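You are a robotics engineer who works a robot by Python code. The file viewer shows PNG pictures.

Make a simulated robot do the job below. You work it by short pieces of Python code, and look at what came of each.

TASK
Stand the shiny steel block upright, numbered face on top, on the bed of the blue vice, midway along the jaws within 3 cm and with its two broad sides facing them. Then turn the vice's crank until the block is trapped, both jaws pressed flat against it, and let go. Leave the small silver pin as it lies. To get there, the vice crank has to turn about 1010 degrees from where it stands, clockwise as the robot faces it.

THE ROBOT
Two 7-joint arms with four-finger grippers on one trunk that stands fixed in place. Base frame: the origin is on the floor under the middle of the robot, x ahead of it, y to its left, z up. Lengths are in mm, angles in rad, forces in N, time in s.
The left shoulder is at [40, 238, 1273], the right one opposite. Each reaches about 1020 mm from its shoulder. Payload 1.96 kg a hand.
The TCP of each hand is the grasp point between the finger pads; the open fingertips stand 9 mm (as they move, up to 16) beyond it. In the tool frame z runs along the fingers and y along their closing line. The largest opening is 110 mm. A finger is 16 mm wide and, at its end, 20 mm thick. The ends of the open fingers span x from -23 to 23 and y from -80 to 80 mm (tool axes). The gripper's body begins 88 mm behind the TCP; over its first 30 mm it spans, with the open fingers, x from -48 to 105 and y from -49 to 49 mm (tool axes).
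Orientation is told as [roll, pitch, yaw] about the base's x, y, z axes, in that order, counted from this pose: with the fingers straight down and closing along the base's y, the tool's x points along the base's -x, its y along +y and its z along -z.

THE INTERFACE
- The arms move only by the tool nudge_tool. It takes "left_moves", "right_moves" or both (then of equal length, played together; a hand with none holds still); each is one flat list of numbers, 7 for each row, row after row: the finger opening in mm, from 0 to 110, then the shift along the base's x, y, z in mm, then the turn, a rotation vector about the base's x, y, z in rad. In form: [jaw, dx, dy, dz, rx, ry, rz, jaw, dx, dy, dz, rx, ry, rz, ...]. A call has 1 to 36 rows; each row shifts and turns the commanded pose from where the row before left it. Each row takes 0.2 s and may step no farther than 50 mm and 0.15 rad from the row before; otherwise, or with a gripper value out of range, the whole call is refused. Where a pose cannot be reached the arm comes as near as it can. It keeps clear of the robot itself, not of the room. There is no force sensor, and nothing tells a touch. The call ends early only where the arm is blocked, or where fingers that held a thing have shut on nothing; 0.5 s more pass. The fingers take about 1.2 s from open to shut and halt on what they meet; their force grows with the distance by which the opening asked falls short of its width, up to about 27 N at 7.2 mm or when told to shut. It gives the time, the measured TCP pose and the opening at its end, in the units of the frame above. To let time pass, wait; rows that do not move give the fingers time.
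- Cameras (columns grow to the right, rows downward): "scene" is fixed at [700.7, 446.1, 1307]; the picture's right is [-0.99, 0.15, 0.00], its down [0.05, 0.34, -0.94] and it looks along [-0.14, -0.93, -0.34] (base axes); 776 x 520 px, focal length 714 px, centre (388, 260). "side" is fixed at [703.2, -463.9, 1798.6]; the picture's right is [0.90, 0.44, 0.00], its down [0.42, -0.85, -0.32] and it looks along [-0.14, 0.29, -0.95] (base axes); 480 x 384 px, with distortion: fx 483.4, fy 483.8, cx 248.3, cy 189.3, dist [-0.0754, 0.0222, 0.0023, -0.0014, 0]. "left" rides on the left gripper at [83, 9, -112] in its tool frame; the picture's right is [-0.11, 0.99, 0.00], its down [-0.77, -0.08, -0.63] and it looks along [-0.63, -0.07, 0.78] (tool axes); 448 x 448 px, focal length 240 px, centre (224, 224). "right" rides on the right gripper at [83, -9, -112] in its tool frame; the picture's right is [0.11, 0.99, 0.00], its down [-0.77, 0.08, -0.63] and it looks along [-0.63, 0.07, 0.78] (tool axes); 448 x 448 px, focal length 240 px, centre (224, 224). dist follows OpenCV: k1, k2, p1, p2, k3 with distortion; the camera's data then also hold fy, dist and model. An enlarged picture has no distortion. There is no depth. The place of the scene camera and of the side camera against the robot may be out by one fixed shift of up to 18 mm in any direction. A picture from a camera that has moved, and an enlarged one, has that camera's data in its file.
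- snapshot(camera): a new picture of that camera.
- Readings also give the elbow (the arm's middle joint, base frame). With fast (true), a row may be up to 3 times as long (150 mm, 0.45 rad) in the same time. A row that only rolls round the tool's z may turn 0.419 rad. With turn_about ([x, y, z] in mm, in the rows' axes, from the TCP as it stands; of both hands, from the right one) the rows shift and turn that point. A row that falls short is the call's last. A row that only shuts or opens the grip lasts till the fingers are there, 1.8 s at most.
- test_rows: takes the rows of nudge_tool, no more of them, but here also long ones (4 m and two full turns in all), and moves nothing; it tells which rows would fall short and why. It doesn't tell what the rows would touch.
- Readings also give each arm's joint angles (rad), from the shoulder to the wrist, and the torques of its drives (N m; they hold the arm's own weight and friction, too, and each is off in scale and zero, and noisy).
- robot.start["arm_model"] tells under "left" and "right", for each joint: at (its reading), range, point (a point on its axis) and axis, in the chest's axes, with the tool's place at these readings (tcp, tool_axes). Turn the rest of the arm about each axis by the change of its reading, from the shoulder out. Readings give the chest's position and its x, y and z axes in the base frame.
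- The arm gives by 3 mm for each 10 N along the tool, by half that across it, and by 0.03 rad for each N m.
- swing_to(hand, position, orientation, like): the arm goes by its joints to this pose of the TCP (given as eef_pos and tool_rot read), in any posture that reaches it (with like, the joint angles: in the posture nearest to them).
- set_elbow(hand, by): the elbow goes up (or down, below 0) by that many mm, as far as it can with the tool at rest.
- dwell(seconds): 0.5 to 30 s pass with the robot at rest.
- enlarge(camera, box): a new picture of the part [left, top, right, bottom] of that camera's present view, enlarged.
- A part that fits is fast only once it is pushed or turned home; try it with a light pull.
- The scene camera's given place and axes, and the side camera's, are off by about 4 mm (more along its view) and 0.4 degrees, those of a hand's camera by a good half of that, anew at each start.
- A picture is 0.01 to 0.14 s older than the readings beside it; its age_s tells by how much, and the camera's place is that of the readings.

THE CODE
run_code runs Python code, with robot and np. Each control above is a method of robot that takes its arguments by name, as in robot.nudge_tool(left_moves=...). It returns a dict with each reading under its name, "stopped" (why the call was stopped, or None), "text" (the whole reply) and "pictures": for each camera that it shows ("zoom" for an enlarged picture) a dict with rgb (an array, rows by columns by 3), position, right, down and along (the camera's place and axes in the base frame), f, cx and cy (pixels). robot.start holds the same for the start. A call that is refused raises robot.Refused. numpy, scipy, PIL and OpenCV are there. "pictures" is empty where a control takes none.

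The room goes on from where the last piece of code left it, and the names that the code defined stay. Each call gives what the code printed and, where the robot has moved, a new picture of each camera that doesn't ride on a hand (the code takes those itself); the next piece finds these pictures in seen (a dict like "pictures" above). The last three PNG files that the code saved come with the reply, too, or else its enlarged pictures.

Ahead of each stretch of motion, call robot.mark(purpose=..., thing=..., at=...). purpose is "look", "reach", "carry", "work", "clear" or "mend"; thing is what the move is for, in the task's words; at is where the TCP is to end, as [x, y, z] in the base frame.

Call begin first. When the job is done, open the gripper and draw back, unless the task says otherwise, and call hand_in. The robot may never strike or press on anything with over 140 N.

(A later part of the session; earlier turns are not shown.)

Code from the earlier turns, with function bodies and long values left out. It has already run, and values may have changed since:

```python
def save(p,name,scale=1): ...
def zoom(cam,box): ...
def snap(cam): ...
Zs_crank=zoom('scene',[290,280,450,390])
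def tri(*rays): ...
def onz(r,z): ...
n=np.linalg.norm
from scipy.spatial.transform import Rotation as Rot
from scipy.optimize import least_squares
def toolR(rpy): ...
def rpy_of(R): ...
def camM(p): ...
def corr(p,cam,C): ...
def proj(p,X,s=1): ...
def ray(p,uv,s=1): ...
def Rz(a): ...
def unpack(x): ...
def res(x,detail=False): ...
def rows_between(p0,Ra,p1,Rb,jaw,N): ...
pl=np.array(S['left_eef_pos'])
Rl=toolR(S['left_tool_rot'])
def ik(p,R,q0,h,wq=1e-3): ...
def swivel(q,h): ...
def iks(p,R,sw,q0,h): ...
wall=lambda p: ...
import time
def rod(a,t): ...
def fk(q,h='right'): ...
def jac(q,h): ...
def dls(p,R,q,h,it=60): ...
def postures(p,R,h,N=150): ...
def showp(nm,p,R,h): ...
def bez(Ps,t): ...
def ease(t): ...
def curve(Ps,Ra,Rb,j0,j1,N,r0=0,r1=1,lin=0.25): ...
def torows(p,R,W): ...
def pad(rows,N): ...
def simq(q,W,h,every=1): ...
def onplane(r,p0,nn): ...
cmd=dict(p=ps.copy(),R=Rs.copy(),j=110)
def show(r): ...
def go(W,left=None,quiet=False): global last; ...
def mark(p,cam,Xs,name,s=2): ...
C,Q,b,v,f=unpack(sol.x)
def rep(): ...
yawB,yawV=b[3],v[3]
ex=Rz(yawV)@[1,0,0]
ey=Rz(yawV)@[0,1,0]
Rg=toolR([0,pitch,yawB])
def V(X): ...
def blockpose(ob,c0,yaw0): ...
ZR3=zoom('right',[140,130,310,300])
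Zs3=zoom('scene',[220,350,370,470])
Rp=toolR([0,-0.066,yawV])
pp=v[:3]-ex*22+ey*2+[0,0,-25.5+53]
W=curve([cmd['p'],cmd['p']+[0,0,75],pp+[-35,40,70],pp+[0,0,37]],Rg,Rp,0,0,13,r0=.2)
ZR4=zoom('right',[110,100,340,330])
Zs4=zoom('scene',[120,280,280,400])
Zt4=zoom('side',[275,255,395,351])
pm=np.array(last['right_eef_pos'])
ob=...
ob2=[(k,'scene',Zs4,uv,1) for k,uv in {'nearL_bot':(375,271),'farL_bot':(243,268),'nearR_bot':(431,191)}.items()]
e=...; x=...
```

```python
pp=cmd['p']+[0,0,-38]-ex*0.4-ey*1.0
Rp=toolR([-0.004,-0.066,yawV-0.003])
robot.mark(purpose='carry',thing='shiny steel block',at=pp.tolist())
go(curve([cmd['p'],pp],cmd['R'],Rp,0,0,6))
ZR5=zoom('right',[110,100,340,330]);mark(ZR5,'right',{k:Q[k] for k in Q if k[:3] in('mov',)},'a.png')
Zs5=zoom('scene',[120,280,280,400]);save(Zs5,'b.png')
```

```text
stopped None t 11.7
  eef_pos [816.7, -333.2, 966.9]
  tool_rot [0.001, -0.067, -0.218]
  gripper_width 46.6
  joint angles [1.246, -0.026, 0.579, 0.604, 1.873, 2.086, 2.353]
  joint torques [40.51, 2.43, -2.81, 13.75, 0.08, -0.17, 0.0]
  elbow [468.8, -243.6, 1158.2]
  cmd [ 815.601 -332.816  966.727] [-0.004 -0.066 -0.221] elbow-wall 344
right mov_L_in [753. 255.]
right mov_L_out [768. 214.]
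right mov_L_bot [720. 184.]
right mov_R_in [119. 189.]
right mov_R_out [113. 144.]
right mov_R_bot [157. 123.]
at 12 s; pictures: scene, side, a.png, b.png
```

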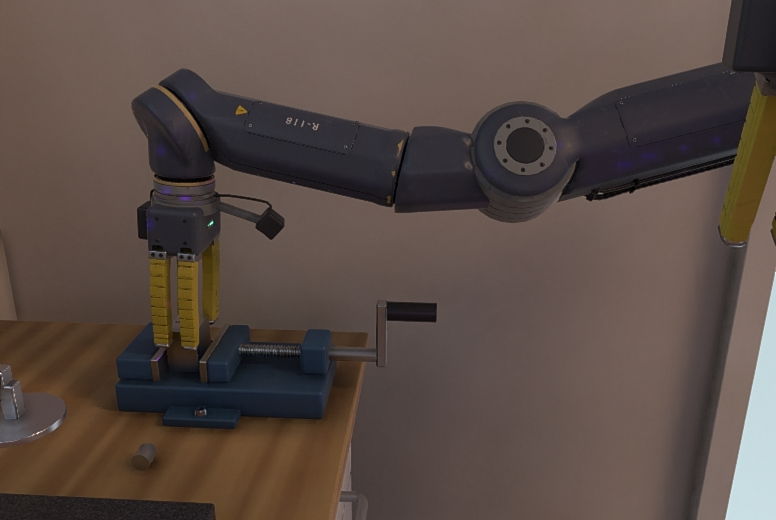

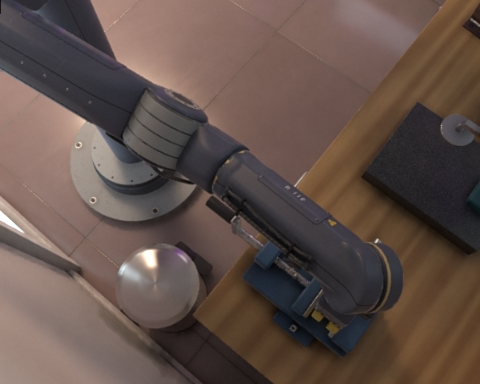

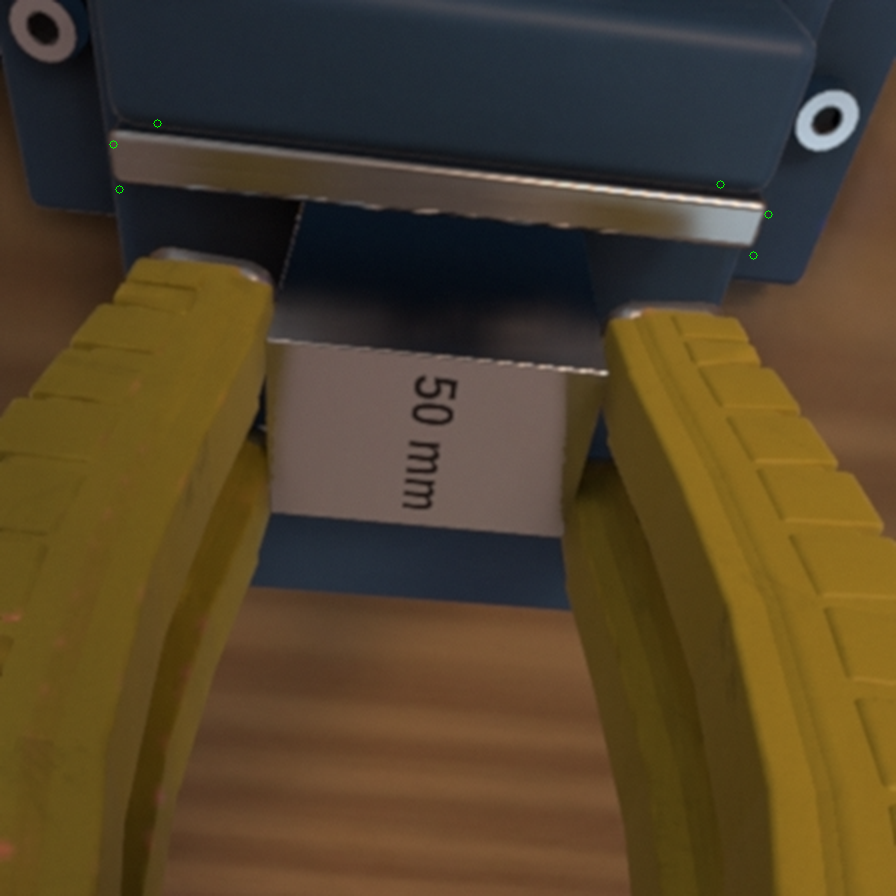

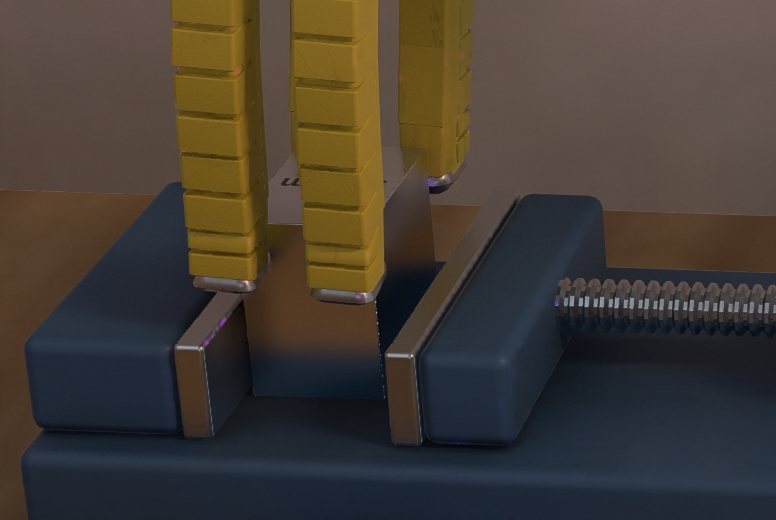

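```python
pc=corr(Zs_crank,'scene',C)
def hz(uv): return V(onplane(ray(pc,uv),v[:3],ey))
for nm,a,c in [('handle root',(480,101.5),(480,193)),('handle end',(695,109),(695,200.5)),('shaft a',(220,315),(220,380)),('shaft b',(410,322),(410,386.5))]:
    A_,B_=hz(a),hz(c);d=ray(pc,a)[1];print(nm,(A_+B_)/2,'dia',(A_[2]-B_[2])*np.sqrt(1-d[2]**2))
def Wv(X): return v[:3]+Rz(v[3])@np.array(X,float)
zc=-9.5;rad=55.3;xg=-281
def hp(deg,x=None): 
    a=np.radians(deg);return Wv([xg if x is None else x,-rad*np.sin(a),zc+rad*np.cos(a)])
def box(x,y,z,k=5): return np.array(np.meshgrid(np.linspace(*x,k),np.linspace(*y,k),np.linspace(*z,k))).reshape(3,-1).T
def gpts(j): return np.r_[box((-23,23),(j/2,j/2+22),(-88,16),7),box((-23,23),(-j/2-22,-j/2),(-88,16),7),box((-48,48),(-49,49),(-230,-88)),box((40,110),(-32,20),(-140,-88))]
from scipy.spatial import cKDTree
env=np.r_[box((-305,-248),(-10,10),(36,56),9),box((-248,-238),(-10,10),(-20,56),9),box((-185,40),(-65,65),(-26,5),25),box((-38,-3),(-24,26),(0,25),12)]
tree=cKDTree(np.array([Wv(e) for e in env]))
p0=cmd['p']+[0,0,-2]
for pit in [-np.pi/2,-1.4]:
    Rc=toolR([0,pit,yawV])
    Wc=curve([p0,p0+[0,0,95],hp(0)+[0,0,95]+ex*5,hp(0)],Rp,Rc,76,56,20,r0=.06,r1=.95,lin=.5)
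    q=np.array(last['right_joint angles'])
    for j,p,R in Wc:
        q,ok=dls(p,R,q,'right');J=fk(q)[2]
        print(V(p).round(),q.round(2),ok,J[3].round(),'grip',tree.query(p+gpts(j)@R.T)[0].min().round(),'arm',tree.query(np.linspace(J[3],J[5],20))[0].min().round())
    circ=[(0,hp(a),Rc) for a in range(24,361,24)]
    simq(q,circ,'right')
    print(robot.test_rows(right_moves=torows(cmd['p'],cmd['R'],Wc+circ))['text'])
```

```text
handle root [-251.382   -0.      45.913] dia 21.728128301743936
handle end [-302.2     -0.      45.801] dia 21.643734348466023
shaft a [-188.458   -0.      -9.414] dia 15.775728375029372
shaft b [-234.837   -0.      -9.367] dia 15.580689636646314
[-23.   1.  34.] [ 1.25 -0.03  0.57  0.62  1.86  2.12  2.33] True [ 469. -243. 1158.] grip 11.0 arm 170.0
[-26.   1.  44.] [ 1.24 -0.04  0.56  0.68  1.83  2.18  2.29] True [ 468. -238. 1155.] grip 13.0 arm 169.0
[-33.   1.  56.] [ 1.17 -0.08  0.54  0.88  1.8   2.24  2.19] True [ 459. -219. 1128.] grip 19.0 arm 153.0
[-43.   1.  67.] [ 1.11 -0.12  0.52  1.06  1.77  2.28  2.12] True [ 448. -201. 1103.] grip 29.0 arm 142.0
[-56.   1.  77.] [ 1.05 -0.16  0.51  1.23  1.77  2.3   2.07] True [ 436. -183. 1080.] grip 41.0 arm 136.0
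[-71.   1.  86.] [ 0.99 -0.2   0.5   1.4   1.78  2.28  2.03] True [ 421. -165. 1058.] grip 54.0 arm 135.0
[-88.   1.  93.] [ 0.93 -0.24  0.49  1.56  1.82  2.25  2.02] True [ 404. -148. 1036.] grip 63.0 arm 137.0
[-107.    1.   99.] [ 0.86 -0.28  0.47  1.71  1.88  2.19  2.02] True [ 385. -132. 1014.] grip 54.0 arm 141.0
[-127.    1.  103.] [ 0.79 -0.31  0.46  1.84  1.96  2.11  2.04] True [ 362. -117.  993.] grip 44.0 arm 148.0
[-147.    1.  106.] [ 0.71 -0.34  0.44  1.96  2.06  2.02  2.08] True [ 337. -103.  973.] grip 31.0 arm 156.0
[-168.    0.  107.] [ 0.63 -0.37  0.43  2.07  2.17  1.9   2.12] True [309. -90. 953.] grip 17.0 arm 165.0
[-188.    0.  107.] [ 0.54 -0.4   0.42  2.16  2.3   1.77  2.16] True [278. -78. 935.] grip 16.0 arm 174.0
[-208.    0.  104.] [ 0.44 -0.4   0.38  2.23  2.43  1.63  2.24] True [243. -77. 913.] grip 22.0 arm 180.0
[-226.    0.  100.] [ 0.33 -0.4   0.35  2.28  2.56  1.46  2.31] True [205. -76. 894.] grip 30.0 arm 182.0
[-243.    0.   94.] [ 0.24 -0.4   0.33  2.31  2.7   1.29  2.38] True [166. -75. 880.] grip 23.0 arm 185.0
[-257.    0.   86.] [ 0.14 -0.4   0.31  2.31  2.83  1.1   2.43] True [130. -75. 871.] grip 20.0 arm 189.0
[-268.    0.   76.] [ 0.04 -0.31  0.22  2.3   2.86  0.92  2.62] True [  90. -111.  851.] grip 19.0 arm 194.0
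[-276.    0.   65.] [-0.03 -0.23  0.16  2.27  2.86  0.74  2.79] True [  59. -140.  841.] grip 18.0 arm 199.0
[-280.    0.   55.] [-0.06 -0.21  0.14  2.24  2.86  0.66  2.86] True [  45. -149.  838.] grip 18.0 arm 202.0
[-281.   -0.   46.] [-0.08 -0.21  0.14  2.23  2.86  0.63  2.89] True [  39. -151.  838.] grip 18.0 arm 204.0
1 [ 558. -300.  981.] [-0.09 -0.13  0.14  2.23  2.86  0.63  2.96] True [  31. -184.  833.] 307.0
2 [ 554. -318.  968.] [-0.12 -0.08  0.16  2.2   2.86  0.58  3.  ] False [  21. -207.  831.] 282.0
3 [ 552. -329.  948.] [-0.14 -0.06  0.17  2.16  2.86  0.51  3.  ] False [  11. -217.  831.] 270.0
4 [ 551. -331.  925.] [-0.16 -0.06  0.18  2.11  2.86  0.43  3.  ] False [   3. -217.  831.] 269.0
5 [ 553. -325.  903.] [-0.17 -0.08  0.18  2.05  2.86  0.35  3.  ] False [  -1. -207.  832.] 277.0
6 [ 556. -310.  886.] [-0.17 -0.12  0.17  2.01  2.86  0.29  3.  ] False [  -0. -191.  834.] 294.0
7 [ 560. -289.  877.] [-0.16 -0.17  0.16  1.97  2.86  0.25  3.  ] False [   3. -170.  836.] 315.0
8 [ 565. -267.  877.] [-0.15 -0.22  0.15  1.96  2.86  0.23  3.  ] False [   7. -147.  840.] 338.0
9 [ 570. -246.  886.] [-0.14 -0.27  0.14  1.97  2.86  0.25  3.  ] False [  12. -126.  845.] 359.0
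10 [ 573. -231.  903.] [-0.13 -0.3   0.12  2.    2.85  0.29  3.  ] True [  18. -111.  849.] 376.0
11 [ 575. -224.  925.] [-0.12 -0.32  0.1   2.05  2.82  0.36  2.97] True [  23. -103.  851.] 385.0
12 [ 574. -226.  948.] [-0.1  -0.32  0.09  2.11  2.8   0.44  2.94] True [  29. -104.  850.] 385.0
13 [ 572. -238.  968.] [-0.09 -0.29  0.09  2.16  2.8   0.52  2.92] True [  35. -114.  847.] 376.0
14 [ 568. -256.  981.] [-0.08 -0.25  0.11  2.2   2.81  0.59  2.91] True [  38. -133.  842.] 359.0
15 [ 563. -278.  986.] [-0.08 -0.2   0.13  2.23  2.84  0.63  2.92] True [  38. -156.  837.] 336.0
right hand would fall short: row 23, 24, 26, 27, 28, 29, 30, 31 (row 23: joint 5, 7 at its end (1 is at the shoulder); short by 26.0 mm and 0.017 rad; another posture of the arm reaches the last pose)
[-23.   1.  34.] [ 1.25 -0.03  0.57  0.62  1.86  2.12  2.33] True [ 469. -243. 1158.] grip 11.0 arm 170.0
[-26.   1.  44.] [ 1.24 -0.04  0.56  0.68  1.83  2.18  2.29] True [ 468. -238. 1155.] grip 13.0 arm 169.0
[-33.   1.  56.] [ 1.18 -0.08  0.54  0.86  1.79  2.25  2.2 ] True [ 460. -221. 1130.] grip 19.0 arm 154.0
[-43.   1.  67.] [ 1.12 -0.12  0.52  1.04  1.77  2.3   2.12] True [ 450. -204. 1107.] grip 29.0 arm 144.0
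[-56.   1.  77.] [ 1.06 -0.15  0.51  1.21  1.75  2.32  2.06] True [ 439. -187. 1085.] grip 41.0 arm 138.0
[-71.   1.  86.] [ 1.01 -0.19  0.5   1.37  1.75  2.33  2.01] True [ 425. -170. 1064.] grip 54.0 arm 136.0
[-88.   1.  93.] [ 0.95 -0.23  0.48  1.52  1.77  2.31  1.99] True [ 410. -153. 1043.] grip 64.0 arm 138.0
[-107.    1.   99.] [ 0.89 -0.26  0.47  1.67  1.81  2.27  1.98] True [ 393. -138. 1023.] grip 63.0 arm 142.0
[-127.    1.  103.] [ 0.82 -0.29  0.46  1.8   1.87  2.22  1.99] True [ 373. -124. 1003.] grip 54.0 arm 148.0
[-147.    1.  106.] [ 0.75 -0.32  0.44  1.92  1.95  2.15  2.01] True [ 351. -111.  983.] grip 43.0 arm 156.0
[-168.    0.  107.] [ 0.67 -0.35  0.42  2.03  2.04  2.06  2.05] True [326. -99. 964.] grip 31.0 arm 165.0
[-188.    0.  107.] [ 0.6  -0.38  0.41  2.13  2.15  1.95  2.09] True [299. -87. 946.] grip 26.0 arm 176.0
[-208.    0.  104.] [ 0.51 -0.4   0.39  2.21  2.26  1.83  2.14] True [268. -77. 928.] grip 32.0 arm 185.0
[-226.    0.  100.] [ 0.41 -0.4   0.36  2.27  2.38  1.7   2.22] True [234. -76. 908.] grip 30.0 arm 192.0
[-243.    0.   94.] [ 0.32 -0.4   0.34  2.32  2.5   1.56  2.29] True [198. -75. 892.] grip 22.0 arm 194.0
[-257.    0.   86.] [ 0.23 -0.4   0.32  2.34  2.62  1.4   2.36] True [163. -75. 879.] grip 19.0 arm 197.0
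[-268.    0.   76.] [ 0.14 -0.4   0.3   2.34  2.73  1.23  2.41] True [130. -74. 871.] grip 19.0 arm 199.0
[-276.    0.   65.] [ 0.08 -0.4   0.3   2.33  2.84  1.07  2.45] True [102. -74. 865.] grip 18.0 arm 201.0
[-280.    0.   55.] [ 0.03 -0.37  0.26  2.31  2.86  0.99  2.52] True [ 84. -88. 858.] grip 18.0 arm 203.0
[-281.   -0.   46.] [ 0.01 -0.35  0.25  2.3   2.86  0.96  2.57] True [ 75. -96. 854.] grip 18.0 arm 203.0
1 [ 558. -300.  981.] [-0.02 -0.24  0.23  2.3   2.86  0.97  2.67] True [  65. -140.  841.] 357.0
2 [ 554. -318.  968.] [-0.05 -0.14  0.21  2.28  2.86  0.93  2.8 ] True [  49. -185.  833.] 310.0
3 [ 552. -329.  948.] [-0.09 -0.07  0.18  2.24  2.86  0.86  2.91] True [  32. -215.  830.] 277.0
4 [ 551. -331.  925.] [-0.12 -0.04  0.17  2.19  2.86  0.77  2.99] True [  19. -225.  830.] 264.0
5 [ 553. -325.  903.] [-0.14 -0.06  0.17  2.14  2.86  0.69  3.  ] False [  12. -215.  831.] 273.0
6 [ 556. -310.  886.] [-0.14 -0.11  0.16  2.1   2.86  0.62  3.  ] False [  11. -196.  832.] 291.0
7 [ 560. -289.  877.] [-0.14 -0.16  0.15  2.06  2.84  0.58  3.  ] True [  12. -174.  835.] 313.0
8 [ 565. -267.  877.] [-0.13 -0.21  0.13  2.05  2.8   0.57  2.99] True [  17. -150.  839.] 337.0
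9 [ 570. -246.  886.] [-0.12 -0.26  0.11  2.06  2.76  0.58  2.97] True [  22. -129.  843.] 359.0
10 [ 573. -231.  903.] [-0.1  -0.29  0.09  2.09  2.72  0.63  2.94] True [  30. -113.  847.] 376.0
11 [ 575. -224.  925.] [-0.08 -0.31  0.08  2.13  2.69  0.7   2.91] True [  38. -105.  850.] 386.0
12 [ 574. -226.  948.] [-0.06 -0.31  0.07  2.18  2.67  0.78  2.87] True [  47. -106.  850.] 387.0
13 [ 572. -238.  968.] [-0.04 -0.29  0.07  2.23  2.66  0.87  2.84] True [  56. -116.  847.] 379.0
14 [ 568. -256.  981.] [-0.03 -0.24  0.09  2.27  2.68  0.94  2.82] True [  62. -134.  842.] 362.0
15 [ 563. -278.  986.] [-0.02 -0.19  0.12  2.3   2.72  0.98  2.82] True [  63. -157.  837.] 340.0
right hand would fall short: row 28, 29, 30 (row 28: the arm would meet the robot's body; short by 20.0 mm and 0.0 rad; another posture of the arm reaches the last pose)
at 12 s; pictures: scene, side
```

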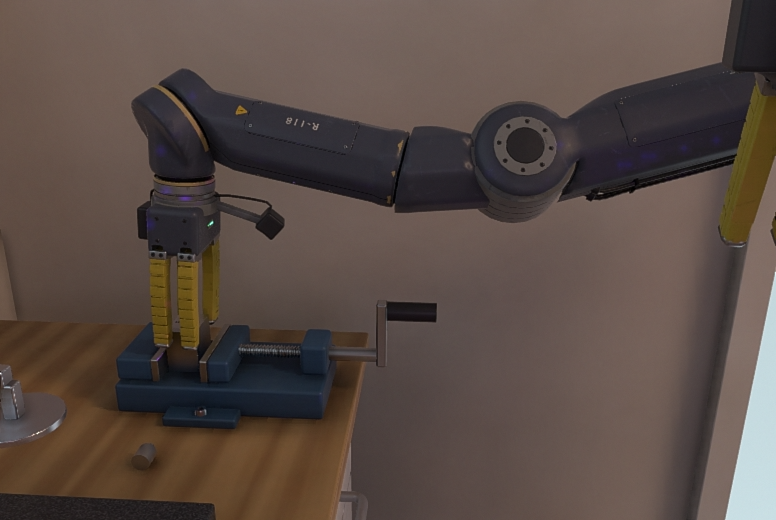

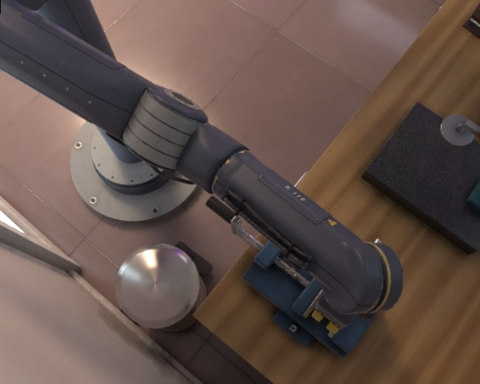

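```python
cl=dict(p=pl+[0,150,0],R=Rl.copy(),j=110)
ql=np.array(last['left_joint angles'])
up=curve([p0,p0+[0,0,110]-ex*15],Rp,Rp,76,76,7)
for roll in [0,np.pi/4,np.pi/2,-np.pi/4,-np.pi/2]:
    Rc=toolR([0,-np.pi/2,yawV])@Rz(roll)
    Wc=curve([cl['p'],cl['p']+[0,-80,-150],hp(0)-ex*130+ey*30,hp(0)],cl['R'],Rc,110,56,20,r0=0,r1=.9,lin=.6)
    print('roll',roll,'cam side',Rc[:,0])
    q=simq(ql,Wc,'left',5)
    circ=[(0,hp(a),Rc) for a in range(24,361,24)]
    simq(q,circ,'left',3)
    print(robot.test_rows(left_moves=torows(cl['p'],cl['R'],Wc+circ),right_moves=pad(torows(cmd['p'],cmd['R'],up),35))['text'])
```

```text
6  2.06 -2.48] False [ 436.   49. 1336.] 622.0
1 [ 558. -300.  981.] [ 1.77 -0.4  -2.57  1.61 -2.86  2.08 -2.52] False [ 438.   49. 1325.] 623.0
2 [ 554. -318.  968.] [ 1.72 -0.4  -2.57  1.55 -2.86  2.09 -2.55] False [ 440.   49. 1303.] 623.0
3 [ 552. -329.  948.] [ 1.64 -0.4  -2.57  1.49 -2.86  2.1  -2.58] False [ 441.   49. 1275.] 623.0
4 [ 551. -331.  925.] [ 1.57 -0.4  -2.57  1.43 -2.86  2.11 -2.6 ] False [ 440.   49. 1244.] 623.0
5 [ 553. -325.  903.] [ 1.5  -0.4  -2.57  1.38 -2.86  2.1  -2.6 ] False [ 438.   49. 1218.] 622.0
6 [ 556. -310.  886.] [ 1.46 -0.4  -2.57  1.36 -2.86  2.09 -2.59] False [ 435.   49. 1201.] 622.0
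7 [ 560. -289.  877.] [ 1.45 -0.4  -2.57  1.37 -2.86  2.08 -2.56] False [ 434.   49. 1197.] 622.0
8 [ 565. -267.  877.] [ 1.47 -0.4  -2.57  1.41 -2.86  2.06 -2.52] False [ 436.   49. 1206.] 622.0
9 [ 570. -246.  886.] [ 1.52 -0.4  -2.57  1.47 -2.86  2.06 -2.48] False [ 438.   49. 1225.] 623.0
10 [ 573. -231.  903.] [ 1.58 -0.4  -2.57  1.53 -2.86  2.05 -2.44] False [ 441.   49. 1251.] 623.0
11 [ 575. -224.  925.] [ 1.65 -0.4  -2.57  1.6  -2.86  2.05 -2.41] False [ 441.   49. 1279.] 623.0
12 [ 574. -226.  948.] [ 1.72 -0.4  -2.57  1.65 -2.86  2.04 -2.41] False [ 440.   49. 1305.] 623.0
13 [ 572. -238.  968.] [ 1.77 -0.4  -2.57  1.67 -2.86  2.05 -2.42] False [ 438.   49. 1325.] 623.0
14 [ 568. -256.  981.] [ 1.8  -0.4  -2.57  1.67 -2.86  2.05 -2.44] False [ 436.   49. 1336.] 622.0
15 [ 563. -278.  986.] [ 1.8  -0.4  -2.57  1.65 -2.86  2.06 -2.48] False [ 436.   49. 1336.] 622.0
left hand would fall short: row 12, 13, 14, 15, 16, 17, 18, 21, 22, 23, 24, 25, 26 (row 12: the arm would meet the robot's body; short by 28.0 mm and 0.122 rad; another posture of the arm reaches the last pose)
roll -0.7853981633974483 cam side [-0.153 -0.69  -0.707]
5 [ 447.   60. 1101.] [ 1.73  0.57 -1.62  2.38 -2.3   1.63 -1.99] True [ 426.  449. 1335.] 1011.0
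8 [ 451.  -12. 1057.] [ 1.69  0.37 -1.83  2.46 -2.86  1.66 -1.48] False [ 462.  369. 1313.] 940.0
9 [ 453.  -39. 1044.] [ 2.02  0.07 -2.27  2.45 -2.86  1.4  -0.77] False [ 448.  244. 1448.] 815.0
10 [ 457.  -67. 1033.] [ 2.26 -0.36 -2.53  2.44 -2.86  1.36 -0.09] False [ 371.   64. 1511.] 623.0
11 [ 461.  -95. 1023.] [ 2.23 -0.4  -2.54  2.39 -2.86  1.52  0.01] False [ 373.   48. 1497.] 608.0
12 [ 467. -123. 1014.] [ 2.17 -0.4  -2.55  2.33 -2.86  1.68  0.03] False [ 385.   48. 1477.] 611.0
13 [ 475. -151. 1006.] [ 2.11 -0.4  -2.55  2.26 -2.86  1.82  0.04] False [ 398.   49. 1455.] 613.0
14 [ 483. -177. 1000.] [ 2.04 -0.4  -2.57  2.17 -2.86  1.94  0.02] False [ 409.   49. 1431.] 616.0
15 [ 494. -201.  995.] [ 1.98 -0.4  -2.57  2.07 -2.86  2.04 -0.01] False [ 418.   49. 1407.] 618.0
16 [ 506. -223.  991.] [ 1.92 -0.4  -2.57  1.96 -2.86  2.12 -0.04] False [ 426.   49. 1384.] 620.0
17 [ 519. -242.  989.] [ 1.86 -0.4  -2.57  1.84 -2.86  2.18 -0.06] False [ 432.   49. 1361.] 621.0
18 [ 534. -258.  987.] [ 1.83 -0.4  -2.57  1.76 -2.86  2.16 -0.09] False [ 434.   49. 1349.] 622.0
19 [ 549. -270.  986.] [ 1.81 -0.4  -2.57  1.7  -2.86  2.11 -0.11] False [ 435.   49. 1342.] 622.0
20 [ 563. -278.  986.] [ 1.8  -0.4  -2.57  1.65 -2.86  2.06 -0.12] False [ 436.   49. 1336.] 622.0
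1 [ 558. -300.  981.] [ 1.77 -0.4  -2.57  1.61 -2.86  2.08 -0.16] False [ 438.   49. 1325.] 622.0
2 [ 554. -318.  968.] [ 1.72 -0.4  -2.57  1.55 -2.86  2.09 -0.2 ] False [ 440.   49. 1304.] 623.0
3 [ 552. -329.  948.] [ 1.64 -0.4  -2.57  1.49 -2.86  2.1  -0.23] False [ 441.   49. 1275.] 623.0
4 [ 551. -331.  925.] [ 1.57 -0.4  -2.57  1.43 -2.86  2.11 -0.24] False [ 440.   49. 1245.] 623.0
5 [ 553. -325.  903.] [ 1.5  -0.4  -2.57  1.38 -2.86  2.1  -0.25] False [ 438.   49. 1218.] 622.0
6 [ 556. -310.  886.] [ 1.46 -0.4  -2.57  1.36 -2.86  2.09 -0.23] False [ 435.   49. 1201.] 622.0
7 [ 560. -289.  877.] [ 1.45 -0.4  -2.57  1.37 -2.86  2.08 -0.2 ] False [ 434.   49. 1197.] 622.0
8 [ 565. -267.  877.] [ 1.47 -0.4  -2.57  1.41 -2.86  2.06 -0.16] False [ 436.   49. 1206.] 622.0
9 [ 570. -246.  886.] [ 1.52 -0.4  -2.57  1.47 -2.86  2.06 -0.12] False [ 438.   49. 1225.] 623.0
10 [ 573. -231.  903.] [ 1.58 -0.4  -2.57  1.54 -2.86  2.05 -0.08] False [ 441.   49. 1251.] 623.0
11 [ 575. -224.  925.] [ 1.65 -0.4  -2.57  1.6  -2.86  2.05 -0.06] False [ 441.   49. 1279.] 623.0
12 [ 574. -226.  948.] [ 1.72 -0.4  -2.57  1.65 -2.86  2.04 -0.05] False [ 440.   49. 1305.] 623.0
13 [ 572. -238.  968.] [ 1.77 -0.4  -2.57  1.67 -2.86  2.05 -0.06] False [ 438.   49. 1325.] 623.0
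14 [ 568. -256.  981.] [ 1.8  -0.4  -2.57  1.67 -2.86  2.05 -0.08] False [ 436.   49. 1336.] 622.0
15 [ 563. -278.  986.] [ 1.8  -0.4  -2.57  1.65 -2.86  2.06 -0.12] False [ 436.   49. 1336.] 622.0
left hand would fall short: row 9, 10, 11, 12, 13, 14, 15, 16, 17, 24, 25, 26, 27, 28, 29, 35 (row 9: joint 5 at its end (1 is at the shoulder); short by 24.0 mm and 0.087 rad; no clear posture reaches the last pose from here; it does with the tool turned by [-0.035, -0.175, -0.192] rad about the base axes)
roll -1.5707963267948966 cam side [-0.217 -0.976 -0.   ]
5 [ 447.   60. 1101.] [ 1.65  0.64 -1.54  2.36 -2.22  1.54 -1.91] True [ 413.  477. 1304.] 1035.0
9 [ 453.  -39. 1044.] [ 1.73  0.36 -2.01  2.47 -2.86  1.4  -0.79] False [ 461.  368. 1325.] 939.0
10 [ 457.  -67. 1033.] [ 2.25 -0.35 -2.57  2.51 -2.86  1.47  0.45] False [ 375.   69. 1510.] 628.0
11 [ 461.  -95. 1023.] [ 2.24 -0.4  -2.57  2.5  -2.86  1.65  0.68] False [ 370.   49. 1501.] 608.0
12 [ 467. -123. 1014.] [ 2.19 -0.4  -2.57  2.42 -2.86  1.79  0.78] False [ 382.   49. 1482.] 610.0
13 [ 475. -151. 1006.] [ 2.12 -0.4  -2.57  2.32 -2.86  1.89  0.81] False [ 395.   49. 1460.] 613.0
14 [ 483. -177. 1000.] [ 2.06 -0.4  -2.57  2.21 -2.86  1.98  0.8 ] False [ 407.   49. 1435.] 616.0
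15 [ 494. -201.  995.] [ 1.99 -0.4  -2.57  2.09 -2.86  2.06  0.78] False [ 417.   49. 1410.] 618.0
16 [ 506. -223.  991.] [ 1.92 -0.4  -2.57  1.97 -2.86  2.13  0.75] False [ 425.   49. 1385.] 620.0
17 [ 519. -242.  989.] [ 1.86 -0.4  -2.57  1.85 -2.86  2.18  0.72] False [ 431.   49. 1361.] 621.0
18 [ 534. -258.  987.] [ 1.83 -0.4  -2.57  1.76 -2.86  2.16  0.7 ] False [ 434.   49. 1349.] 622.0
19 [ 549. -270.  986.] [ 1.81 -0.4  -2.57  1.7  -2.86  2.11  0.68] False [ 435.   49. 1342.] 622.0
20 [ 563. -278.  986.] [ 1.8  -0.4  -2.57  1.65 -2.86  2.06  0.66] False [ 436.   49. 1336.] 622.0
1 [ 558. -300.  981.] [ 1.77 -0.4  -2.57  1.61 -2.86  2.08  0.62] False [ 438.   49. 1325.] 622.0
2 [ 554. -318.  968.] [ 1.72 -0.4  -2.57  1.55 -2.86  2.09  0.59] False [ 440.   49. 1304.] 623.0
3 [ 552. -329.  948.] [ 1.64 -0.4  -2.57  1.49 -2.86  2.1   0.56] False [ 441.   49. 1275.] 623.0
4 [ 551. -331.  925.] [ 1.57 -0.4  -2.57  1.43 -2.86  2.11  0.54] False [ 440.   49. 1245.] 623.0
5 [ 553. -325.  903.] [ 1.5  -0.4  -2.57  1.38 -2.86  2.1   0.54] False [ 438.   49. 1218.] 622.0
6 [ 556. -310.  886.] [ 1.46 -0.4  -2.57  1.36 -2.86  2.09  0.55] False [ 435.   49. 1201.] 622.0
7 [ 560. -289.  877.] [ 1.45 -0.4  -2.57  1.37 -2.86  2.08  0.58] False [ 434.   49. 1197.] 622.0
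8 [ 565. -267.  877.] [ 1.47 -0.4  -2.57  1.41 -2.86  2.06  0.62] False [ 436.   49. 1206.] 622.0
9 [ 570. -246.  886.] [ 1.52 -0.4  -2.57  1.47 -2.86  2.06  0.66] False [ 438.   49. 1225.] 623.0
10 [ 573. -231.  903.] [ 1.58 -0.4  -2.57  1.54 -2.86  2.05  0.7 ] False [ 441.   49. 1251.] 623.0
11 [ 575. -224.  925.] [ 1.65 -0.4  -2.57  1.6  -2.86  2.05  0.73] False [ 441.   49. 1279.] 623.0
12 [ 574. -226.  948.] [ 1.72 -0.4  -2.57  1.65 -2.86  2.04  0.74] False [ 440.   49. 1305.] 623.0
13 [ 572. -238.  968.] [ 1.77 -0.4  -2.57  1.67 -2.86  2.05  0.73] False [ 438.   49. 1325.] 623.0
14 [ 568. -256.  981.] [ 1.8  -0.4  -2.57  1.67 -2.86  2.05  0.7 ] False [ 436.   49. 1336.] 622.0
15 [ 563. -278.  986.] [ 1.8  -0.4  -2.57  1.65 -2.86  2.06  0.66] False [ 436.   49. 1336.] 622.0
left hand would fall short: row 9, 10, 11, 12, 13, 14, 15, 16, 17, 18, 23, 24, 25, 26, 27 (row 9: joint 5 at its end (1 is at the shoulder); short by 25.0 mm and 0.122 rad; another posture of the arm reaches the last pose)
at 12 s; pictures: scene, side
```

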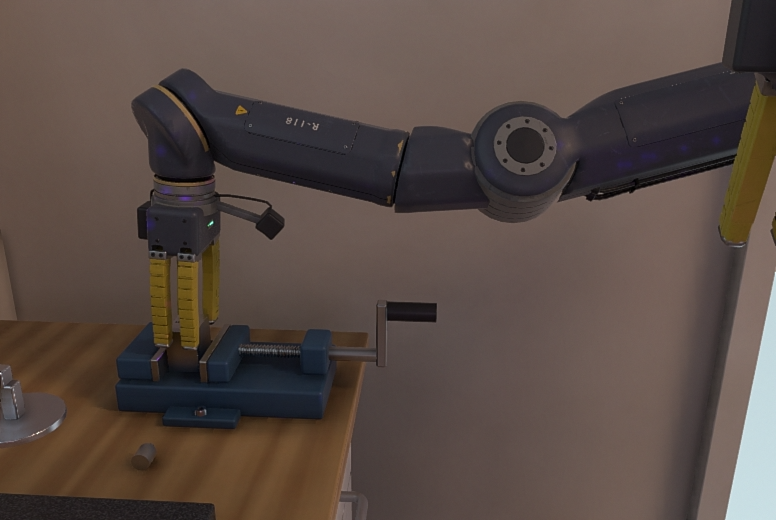

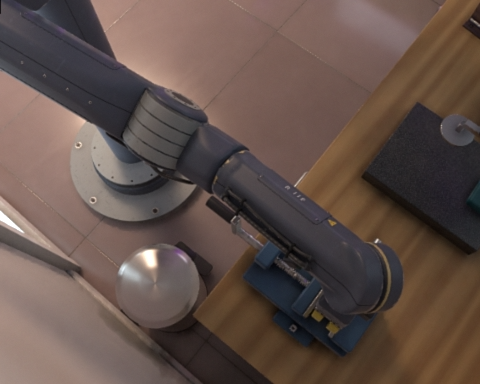

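```python
def Rcr(dp,dy,roll): return toolR([0,-np.pi/2+dp,yawV+dy])@Rz(roll)
qq=np.array([0.01,-0.2,0.15,2.3,2.7,0.96,2.6])
t0=time.time()
for dp,dy in [(0,0.15),(0,0.25),(0.1,0.1),(0.1,0.2),(0.15,0.15),(0.2,0.1),(0.2,0.2),(0.3,0),(0.1,0.3)]:
  for roll in [0,-0.5]:
    Rc=Rcr(dp,dy,roll)
    Wc=curve([p0,p0+[0,0,105],hp(0)+[0,0,105]+ex*0,hp(0)],Rp,Rc,76,56,12,r0=.06,r1=.95,lin=.9)
    circ=[(0,hp(a),Rc) for a in range(45,1081,45)]
    print(dp,dy,roll,robot.test_rows(right_moves=torows(cmd['p'],cmd['R'],Wc+circ))['text'][:200])
print(time.time()-t0)
```

```text
0 0.15 0 right hand would fall short: row 12, 13, 14, 17, 18, 21, 22, 25, 30, 33 (row 12: joint 5, 7 at its end (1 is at the shoulder); short by 18.0 mm and 0.035 rad; another posture of the arm reaches the la
0 0.15 -0.5 every row is in reach
0 0.25 0 right hand would fall short: row 11, 12, 13, 14 (row 11: joint 5, 7 at its end (1 is at the shoulder); short by 26.0 mm and 0.14 rad; another posture of the arm reaches the last pose)
0 0.25 -0.5 right hand would fall short: row 14, 15, 22, 23, 30 (row 14: joint 5, 7 at its end (1 is at the shoulder); short by 21.0 mm and 0.017 rad; another posture of the arm reaches the last pose)
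0.1 0.1 0 right hand would fall short: row 13, 14, 17, 18, 21, 22, 25, 30, 33 (row 13: joint 5, 7 at its end (1 is at the shoulder); short by 13.0 mm and 0.017 rad; another posture of the arm reaches the last p
0.1 0.1 -0.5 every row is in reach
0.1 0.2 0 right hand would fall short: row 12, 13, 14 (row 12: joint 5, 7 at its end (1 is at the shoulder); short by 18.0 mm and 0.035 rad; another posture of the arm reaches the last pose)
0.1 0.2 -0.5 every row is in reach
0.15 0.15 0 right hand would fall short: row 13, 14 (row 13: joint 5, 7 at its end (1 is at the shoulder); short by 23.0 mm and 0.017 rad; another posture of the arm reaches the last pose)
0.15 0.15 -0.5 every row is in reach
0.2 0.1 0 right hand would fall short: row 14 (row 14: joint 5, 7 at its end (1 is at the shoulder); short by 23.0 mm and 0.017 rad; another posture of the arm reaches the last pose)
0.2 0.1 -0.5 every row is in reach
0.2 0.2 0 right hand would fall short: row 13, 14 (row 13: joint 5, 7 at its end (1 is at the shoulder); short by 34.0 mm and 0.017 rad; another posture of the arm reaches the last pose)
0.2 0.2 -0.5 every row is in reach
0.3 0 0 right hand would fall short: row 17 (row 17: the arm would meet the robot's body; short by 21.0 mm and 0.0 rad; another posture of the arm reaches the last pose)
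0.3 0 -0.5 every row is in reach
0.1 0.3 0 right hand would fall short: row 10, 11, 12, 13, 14, 15 (row 10: the arm would meet the robot's body; short by 15.0 mm and 0.07 rad; another posture of the arm reaches the last pose)
0.1 0.3 -0.5 right hand would fall short: row 14, 15, 22, 23, 30, 31 (row 14: joint 5, 7 at its end (1 is at the shoulder); short by 44.0 mm and 0.017 rad; another posture of the arm reaches the last pose)
6.5262837409973145
at 12 s; pictures: scene, side
```

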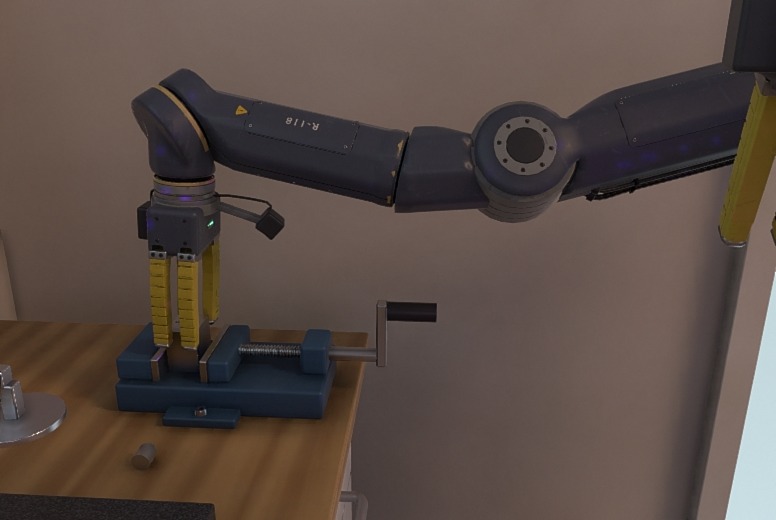

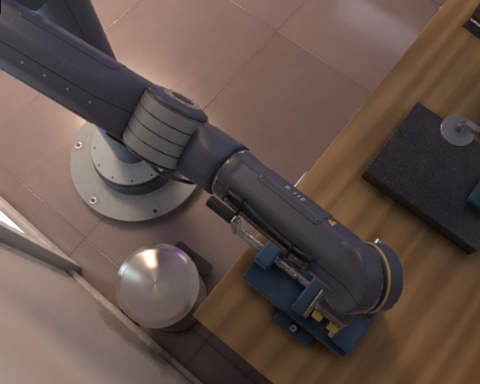

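```python
def ik_q2(p,R,q2,q0):
    def r(q):
        a,B,_,_=fk(q);return np.r_[(a-p)/100,Rot.from_matrix(B@R.T).as_rotvec()*2,q[1]-q2]
    return least_squares(r,q0).x
for dp,dy,roll in [(0.05,0.15,-.7),(0.1,0.2,-.7),(0.15,0.15,-.7),(0.2,0.15,-.7)]:
    print(dp,dy,roll);Rc=Rcr(dp,dy,roll)
    for q2 in(-0.2,-0.1,0,0.1):
        qs_=np.array([ik_q2(hp(a),Rc,q2,qq) for a in range(0,360,45)]);E=np.array([fk(q)[2][3] for q in qs_])
        print('  q2',q2,'q5',qs_[:,4].round(2),'q6',qs_[:,5].min().round(2),'q7',qs_[:,6].max().round(2),'elb y',E[:,1].max().round(),'wall',wall(E).min().round())
Rc=Rcr(.15,.17,-.65);print('tool x in vice frame',Rz(-yawV)@Rc[:,0])
pre=hp(0)-Rc[:,0]*34-ex*12
Wc=curve([p0,p0+[0,0,115],pre+[0,0,70]-Rc[:,0]*15+ex*30,pre],Rp,Rc,76,60,20,r0=.06,r1=1,lin=.55)
q=np.array(last['right_joint angles'])
for j,p,R in Wc+curve([pre,hp(0)],Rc,Rc,60,60,3):
    q,ok=dls(p,R,q,'right');J=fk(q)[2]
    print(V(p).round(),q.round(2),ok,J[3].round(),'grip',tree.query(p+gpts(j)@R.T)[0].min().round(),'arm',tree.query(np.linspace(J[3],J[5],20))[0].min().round())
rows=np.array(torows(p0,Rp,Wc)).reshape(-1,7);print(n(rows[:,1:4],axis=1).max(),n(rows[:,4:],axis=1).max())
print(robot.test_rows(right_moves=torows(cmd['p'],cmd['R'],Wc+[(0,hp(a),Rc) for a in range(0,361,30)]))['text'])
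```

```text
0.05 0.15 -0.7
  q2 -0.2 q5 [3.2  3.4  3.59 3.7  3.61 3.29 3.07 3.07] q6 0.42 q7 2.05 elb y -153.0 wall 326.0
  q2 -0.1 q5 [3.09 3.3  3.49 3.56 3.37 3.02 2.86 2.92] q6 0.38 q7 2.33 elb y -194.0 wall 283.0
  q2 0 q5 [2.96 3.18 3.34 3.34 3.05 2.73 2.67 2.76] q6 0.36 q7 2.61 elb y -235.0 wall 241.0
  q2 0.1 q5 [2.82 3.03 3.15 3.06 2.71 2.49 2.49 2.62] q6 0.38 q7 2.89 elb y -277.0 wall 199.0
0.1 0.2 -0.7
  q2 -0.2 q5 [3.23 3.4  3.57 3.66 3.59 3.35 3.15 3.12] q6 0.56 q7 1.92 elb y -154.0 wall 327.0
  q2 -0.1 q5 [3.15 3.34 3.51 3.57 3.44 3.16 3.   3.01] q6 0.51 q7 2.16 elb y -195.0 wall 283.0
  q2 0 q5 [3.05 3.25 3.41 3.44 3.24 2.95 2.84 2.89] q6 0.46 q7 2.39 elb y -236.0 wall 241.0
  q2 0.1 q5 [2.95 3.15 3.28 3.25 2.99 2.74 2.68 2.77] q6 0.45 q7 2.64 elb y -278.0 wall 199.0
0.15 0.15 -0.7
  q2 -0.2 q5 [3.06 3.24 3.4  3.46 3.35 3.11 2.95 2.95] q6 0.61 q7 2.06 elb y -153.0 wall 328.0
  q2 -0.1 q5 [2.98 3.17 3.32 3.35 3.19 2.94 2.82 2.85] q6 0.57 q7 2.26 elb y -194.0 wall 285.0
  q2 0 q5 [2.9  3.09 3.22 3.21 3.   2.77 2.69 2.74] q6 0.55 q7 2.48 elb y -235.0 wall 242.0
  q2 0.1 q5 [2.81 2.99 3.1  3.04 2.81 2.61 2.56 2.64] q6 0.57 q7 2.69 elb y -277.0 wall 201.0
0.2 0.15 -0.7
  q2 -0.2 q5 [3.   3.17 3.31 3.37 3.26 3.05 2.9  2.89] q6 0.7 q7 2.05 elb y -153.0 wall 329.0
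  q2 -0.1 q5 [2.94 3.11 3.25 3.27 3.13 2.91 2.79 2.81] q6 0.66 q7 2.23 elb y -194.0 wall 286.0
  q2 0 q5 [2.87 3.04 3.17 3.16 2.98 2.77 2.68 2.73] q6 0.65 q7 2.42 elb y -235.0 wall 243.0
  q2 0.1 q5 [2.79 2.97 3.07 3.02 2.82 2.64 2.58 2.64] q6 0.66 q7 2.62 elb y -277.0 wall 202.0
tool x in vice frame [-0.015 -0.617 -0.787]
[-23.   1.  35.] [ 1.25 -0.03  0.57  0.62  1.86  2.12  2.33] True [ 469. -243. 1159.] grip 12.0 arm 171.0
[-26.   1.  47.] [ 1.24 -0.04  0.55  0.68  1.83  2.18  2.28] True [ 468. -238. 1155.] grip 14.0 arm 170.0
[-31.   2.  60.] [ 1.19 -0.08  0.53  0.85  1.79  2.24  2.17] True [ 461. -220. 1133.] grip 21.0 arm 157.0
[-40.   3.  73.] [ 1.13 -0.12  0.5   1.02  1.76  2.29  2.07] True [ 452. -203. 1112.] grip 33.0 arm 148.0
[-51.   4.  85.] [ 1.08 -0.15  0.48  1.18  1.73  2.31  1.98] True [ 441. -186. 1091.] grip 46.0 arm 143.0
[-66.   6.  96.] [ 1.02 -0.19  0.46  1.34  1.72  2.32  1.9 ] True [ 429. -170. 1071.] grip 61.0 arm 143.0
[-83.   8. 105.] [ 0.97 -0.22  0.44  1.49  1.73  2.31  1.83] True [ 414. -153. 1050.] grip 69.0 arm 145.0
[-102.   10.  112.] [ 0.9  -0.26  0.41  1.63  1.76  2.28  1.78] True [ 398. -139. 1030.] grip 73.0 arm 149.0
[-122.   12.  118.] [ 0.84 -0.28  0.39  1.77  1.81  2.24  1.74] True [ 379. -127. 1009.] grip 69.0 arm 155.0
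[-142.   14.  122.] [ 0.77 -0.3   0.36  1.89  1.88  2.19  1.72] True [ 358. -117.  988.] grip 61.0 arm 162.0
[-163.   16.  124.] [ 0.69 -0.32  0.33  2.    1.96  2.13  1.7 ] True [ 335. -109.  967.] grip 51.0 arm 171.0
[-183.   18.  124.] [ 0.61 -0.33  0.3   2.11  2.06  2.05  1.71] True [ 309. -104.  946.] grip 42.0 arm 181.0
[-204.   19.  123.] [ 0.53 -0.34  0.28  2.2   2.17  1.96  1.71] True [ 281. -101.  927.] grip 41.0 arm 191.0
[-223.   21.  120.] [ 0.45 -0.34  0.26  2.27  2.29  1.85  1.73] True [251. -99. 908.] grip 39.0 arm 200.0
[-240.   22.  115.] [ 0.36 -0.34  0.25  2.33  2.41  1.74  1.75] True [219. -99. 891.] grip 34.0 arm 208.0
[-256.   23.  108.] [ 0.28 -0.33  0.24  2.37  2.54  1.61  1.77] True [ 186. -101.  877.] grip 30.0 arm 211.0
[-270.   23.  101.] [ 0.2  -0.33  0.23  2.39  2.67  1.48  1.78] True [ 154. -104.  866.] grip 27.0 arm 213.0
[-280.   23.   91.] [ 0.12 -0.31  0.23  2.39  2.79  1.35  1.79] True [ 124. -109.  857.] grip 22.0 arm 214.0
[-288.   22.   82.] [ 0.04 -0.21  0.16  2.39  2.86  1.21  1.92] False [  91. -151.  841.] grip 21.0 arm 215.0
[-292.   21.   73.] [-0.02 -0.06  0.07  2.37  2.86  1.08  2.13] True [  64. -212.  831.] grip 15.0 arm 216.0
[-289.   15.   65.] [-0.03 -0.02  0.05  2.35  2.86  1.05  2.19] True [  60. -232.  830.] grip 12.0 arm 211.0
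[-284.    6.   53.] [-0.05  0.05  0.03  2.32  2.86  1.    2.29] True [  53. -262.  830.] grip 12.0 arm 205.0
[-281.   -0.   46.] [-0.05  0.09  0.02  2.3   2.86  0.97  2.34] True [  49. -279.  831.] grip 11.0 arm 201.0
20.934177215676414 0.10186981744970906
every row is in reach
at 12 s; pictures: scene, side
```

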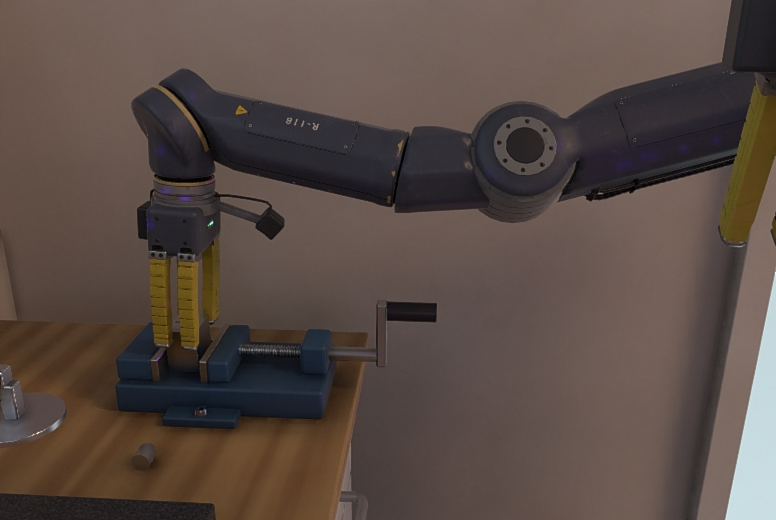

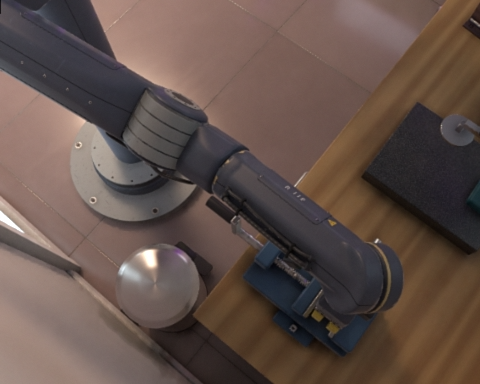

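```python
for dp,dy,roll in [(0,-0.1,-.9),(0,-0.2,-.9),(0.1,-0.1,-.9),(0.1,-0.18,-.9),(0.15,-0.15,-.9)]:
    print(dp,dy,roll);Rc=Rcr(dp,dy,roll)
    for q2 in(-0.2,-0.1,0,0.1):
        qs_=np.array([ik_q2(hp(a),Rc,q2,qq) for a in range(0,360,45)]);E=np.array([fk(q)[2][3] for q in qs_])
        print('  q2',q2,'q5',qs_[:,4].round(2),'q6',qs_[:,5].min().round(2),'q7',qs_[:,6].max().round(2),'elb y',E[:,1].max().round(),'wall',wall(E).min().round())
    for rl in(-.6,-.9,-1.2,-1.57):
        Rc=Rcr(dp,dy,rl)
        Wc=curve([p0,p0+[0,0,105],hp(0)+[0,0,105]+ex*0,hp(0)],Rp,Rc,76,56,12,r0=.06,r1=.95,lin=.9)
        print('   ',rl,robot.test_rows(right_moves=torows(cmd['p'],cmd['R'],Wc+[(0,hp(a),Rc) for a in range(45,1081,45)]))['text'][:200])
```

```text
0 -0.1 -0.9
  q2 -0.2 q5 [2.52 2.76 2.89 2.73 2.25 2.04 2.1  2.28] q6 0.29 q7 2.91 elb y -148.0 wall 329.0
  q2 -0.1 q5 [2.37 2.57 2.62 2.38 2.03 1.91 1.99 2.15] q6 0.37 q7 3.03 elb y -189.0 wall 287.0
  q2 0 q5 [2.24 2.41 2.41 2.17 1.91 1.84 1.9  2.05] q6 0.47 q7 3.15 elb y -230.0 wall 246.0
  q2 0.1 q5 [2.14 2.28 2.25 2.03 1.83 1.78 1.84 1.97] q6 0.58 q7 3.22 elb y -271.0 wall 206.0
    -0.6 right hand would fall short: row 16, 17, 18, 24, 25, 26, 32, 33, 34 (row 16: the arm would meet the robot's body; short by 19.0 mm and 0.0 rad; another posture of the arm reaches the last pose)
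    -0.9 every row is in reach
    -1.2 every row is in reach
    -1.57 every row is in reach
0 -0.2 -0.9
  q2 -0.2 q5 [2.21 2.41 2.45 2.18 1.84 1.74 1.82 1.99] q6 0.37 q7 3.11 elb y -146.0 wall 331.0
  q2 -0.1 q5 [2.1  2.26 2.25 2.01 1.77 1.7  1.77 1.91] q6 0.49 q7 3.18 elb y -187.0 wall 291.0
  q2 0 q5 [2.01 2.14 2.12 1.91 1.72 1.67 1.73 1.85] q6 0.61 q7 3.22 elb y -228.0 wall 250.0
  q2 0.1 q5 [1.94 2.05 2.02 1.84 1.69 1.65 1.69 1.8 ] q6 0.74 q7 3.25 elb y -269.0 wall 210.0
    -0.6 right hand would fall short: row 15, 16, 17, 18, 19, 23, 24, 25, 26, 27, 31, 32, 33, 34, 35 (row 15: the arm would meet the robot's body; short by 22.0 mm and 0.0 rad; another posture of the arm reach
    -0.9 right hand would fall short: row 16, 17, 18, 24, 25, 32, 33 (row 16: the arm would meet the robot's body; short by 23.0 mm and 0.0 rad; another posture of the arm reaches the last pose)
    -1.2 every row is in reach
    -1.57 every row is in reach
0.1 -0.1 -0.9
  q2 -0.2 q5 [2.52 2.72 2.84 2.75 2.46 2.25 2.23 2.33] q6 0.46 q7 2.62 elb y -148.0 wall 330.0
  q2 -0.1 q5 [2.41 2.59 2.67 2.54 2.27 2.12 2.12 2.23] q6 0.54 q7 2.76 elb y -189.0 wall 289.0
  q2 0 q5 [2.31 2.47 2.51 2.37 2.14 2.03 2.04 2.14] q6 0.62 q7 2.87 elb y -230.0 wall 248.0
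  q2 0.1 q5 [2.22 2.37 2.39 2.24 2.04 1.96 1.97 2.07] q6 0.71 q7 2.97 elb y -271.0 wall 208.0
    -0.6 every row is in reach
    -0.9 every row is in reach
    -1.2 every row is in reach
    -1.57 every row is in reach
0.1 -0.18 -0.9
  q2 -0.2 q5 [2.31 2.5  2.58 2.44 2.17 2.01 2.02 2.13] q6 0.52 q7 2.79 elb y -146.0 wall 332.0
  q2 -0.1 q5 [2.22 2.38 2.43 2.28 2.05 1.93 1.94 2.05] q6 0.61 q7 2.88 elb y -187.0 wall 291.0
  q2 0 q5 [2.13 2.28 2.3  2.15 1.96 1.87 1.89 1.98] q6 0.71 q7 2.96 elb y -229.0 wall 251.0
  q2 0.1 q5 [2.06 2.19 2.2  2.06 1.9  1.83 1.84 1.93] q6 0.82 q7 3.03 elb y -270.0 wall 211.0
    -0.6 right hand would fall short: row 16, 17 (row 16: the arm would meet the robot's body; short by 18.0 mm and 0.0 rad; another posture of the arm reaches the last pose)
    -0.9 every row is in reach
    -1.2 every row is in reach
    -1.57 every row is in reach
0.15 -0.15 -0.9
  q2 -0.2 q5 [2.39 2.57 2.67 2.58 2.33 2.16 2.13 2.22] q6 0.58 q7 2.62 elb y -147.0 wall 332.0
  q2 -0.1 q5 [2.3  2.46 2.53 2.42 2.2  2.06 2.05 2.14] q6 0.66 q7 2.73 elb y -188.0 wall 291.0
  q2 0 q5 [2.22 2.37 2.42 2.29 2.1  1.99 1.99 2.07] q6 0.75 q7 2.82 elb y -229.0 wall 251.0
  q2 0.1 q5 [2.15 2.29 2.32 2.19 2.03 1.94 1.94 2.01] q6 0.84 q7 2.91 elb y -270.0 wall 211.0
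    -0.6 every row is in reach
    -0.9 every row is in reach
    -1.2 every row is in reach
    -1.57 every row is in reach
at 12 s; pictures: scene, side
```

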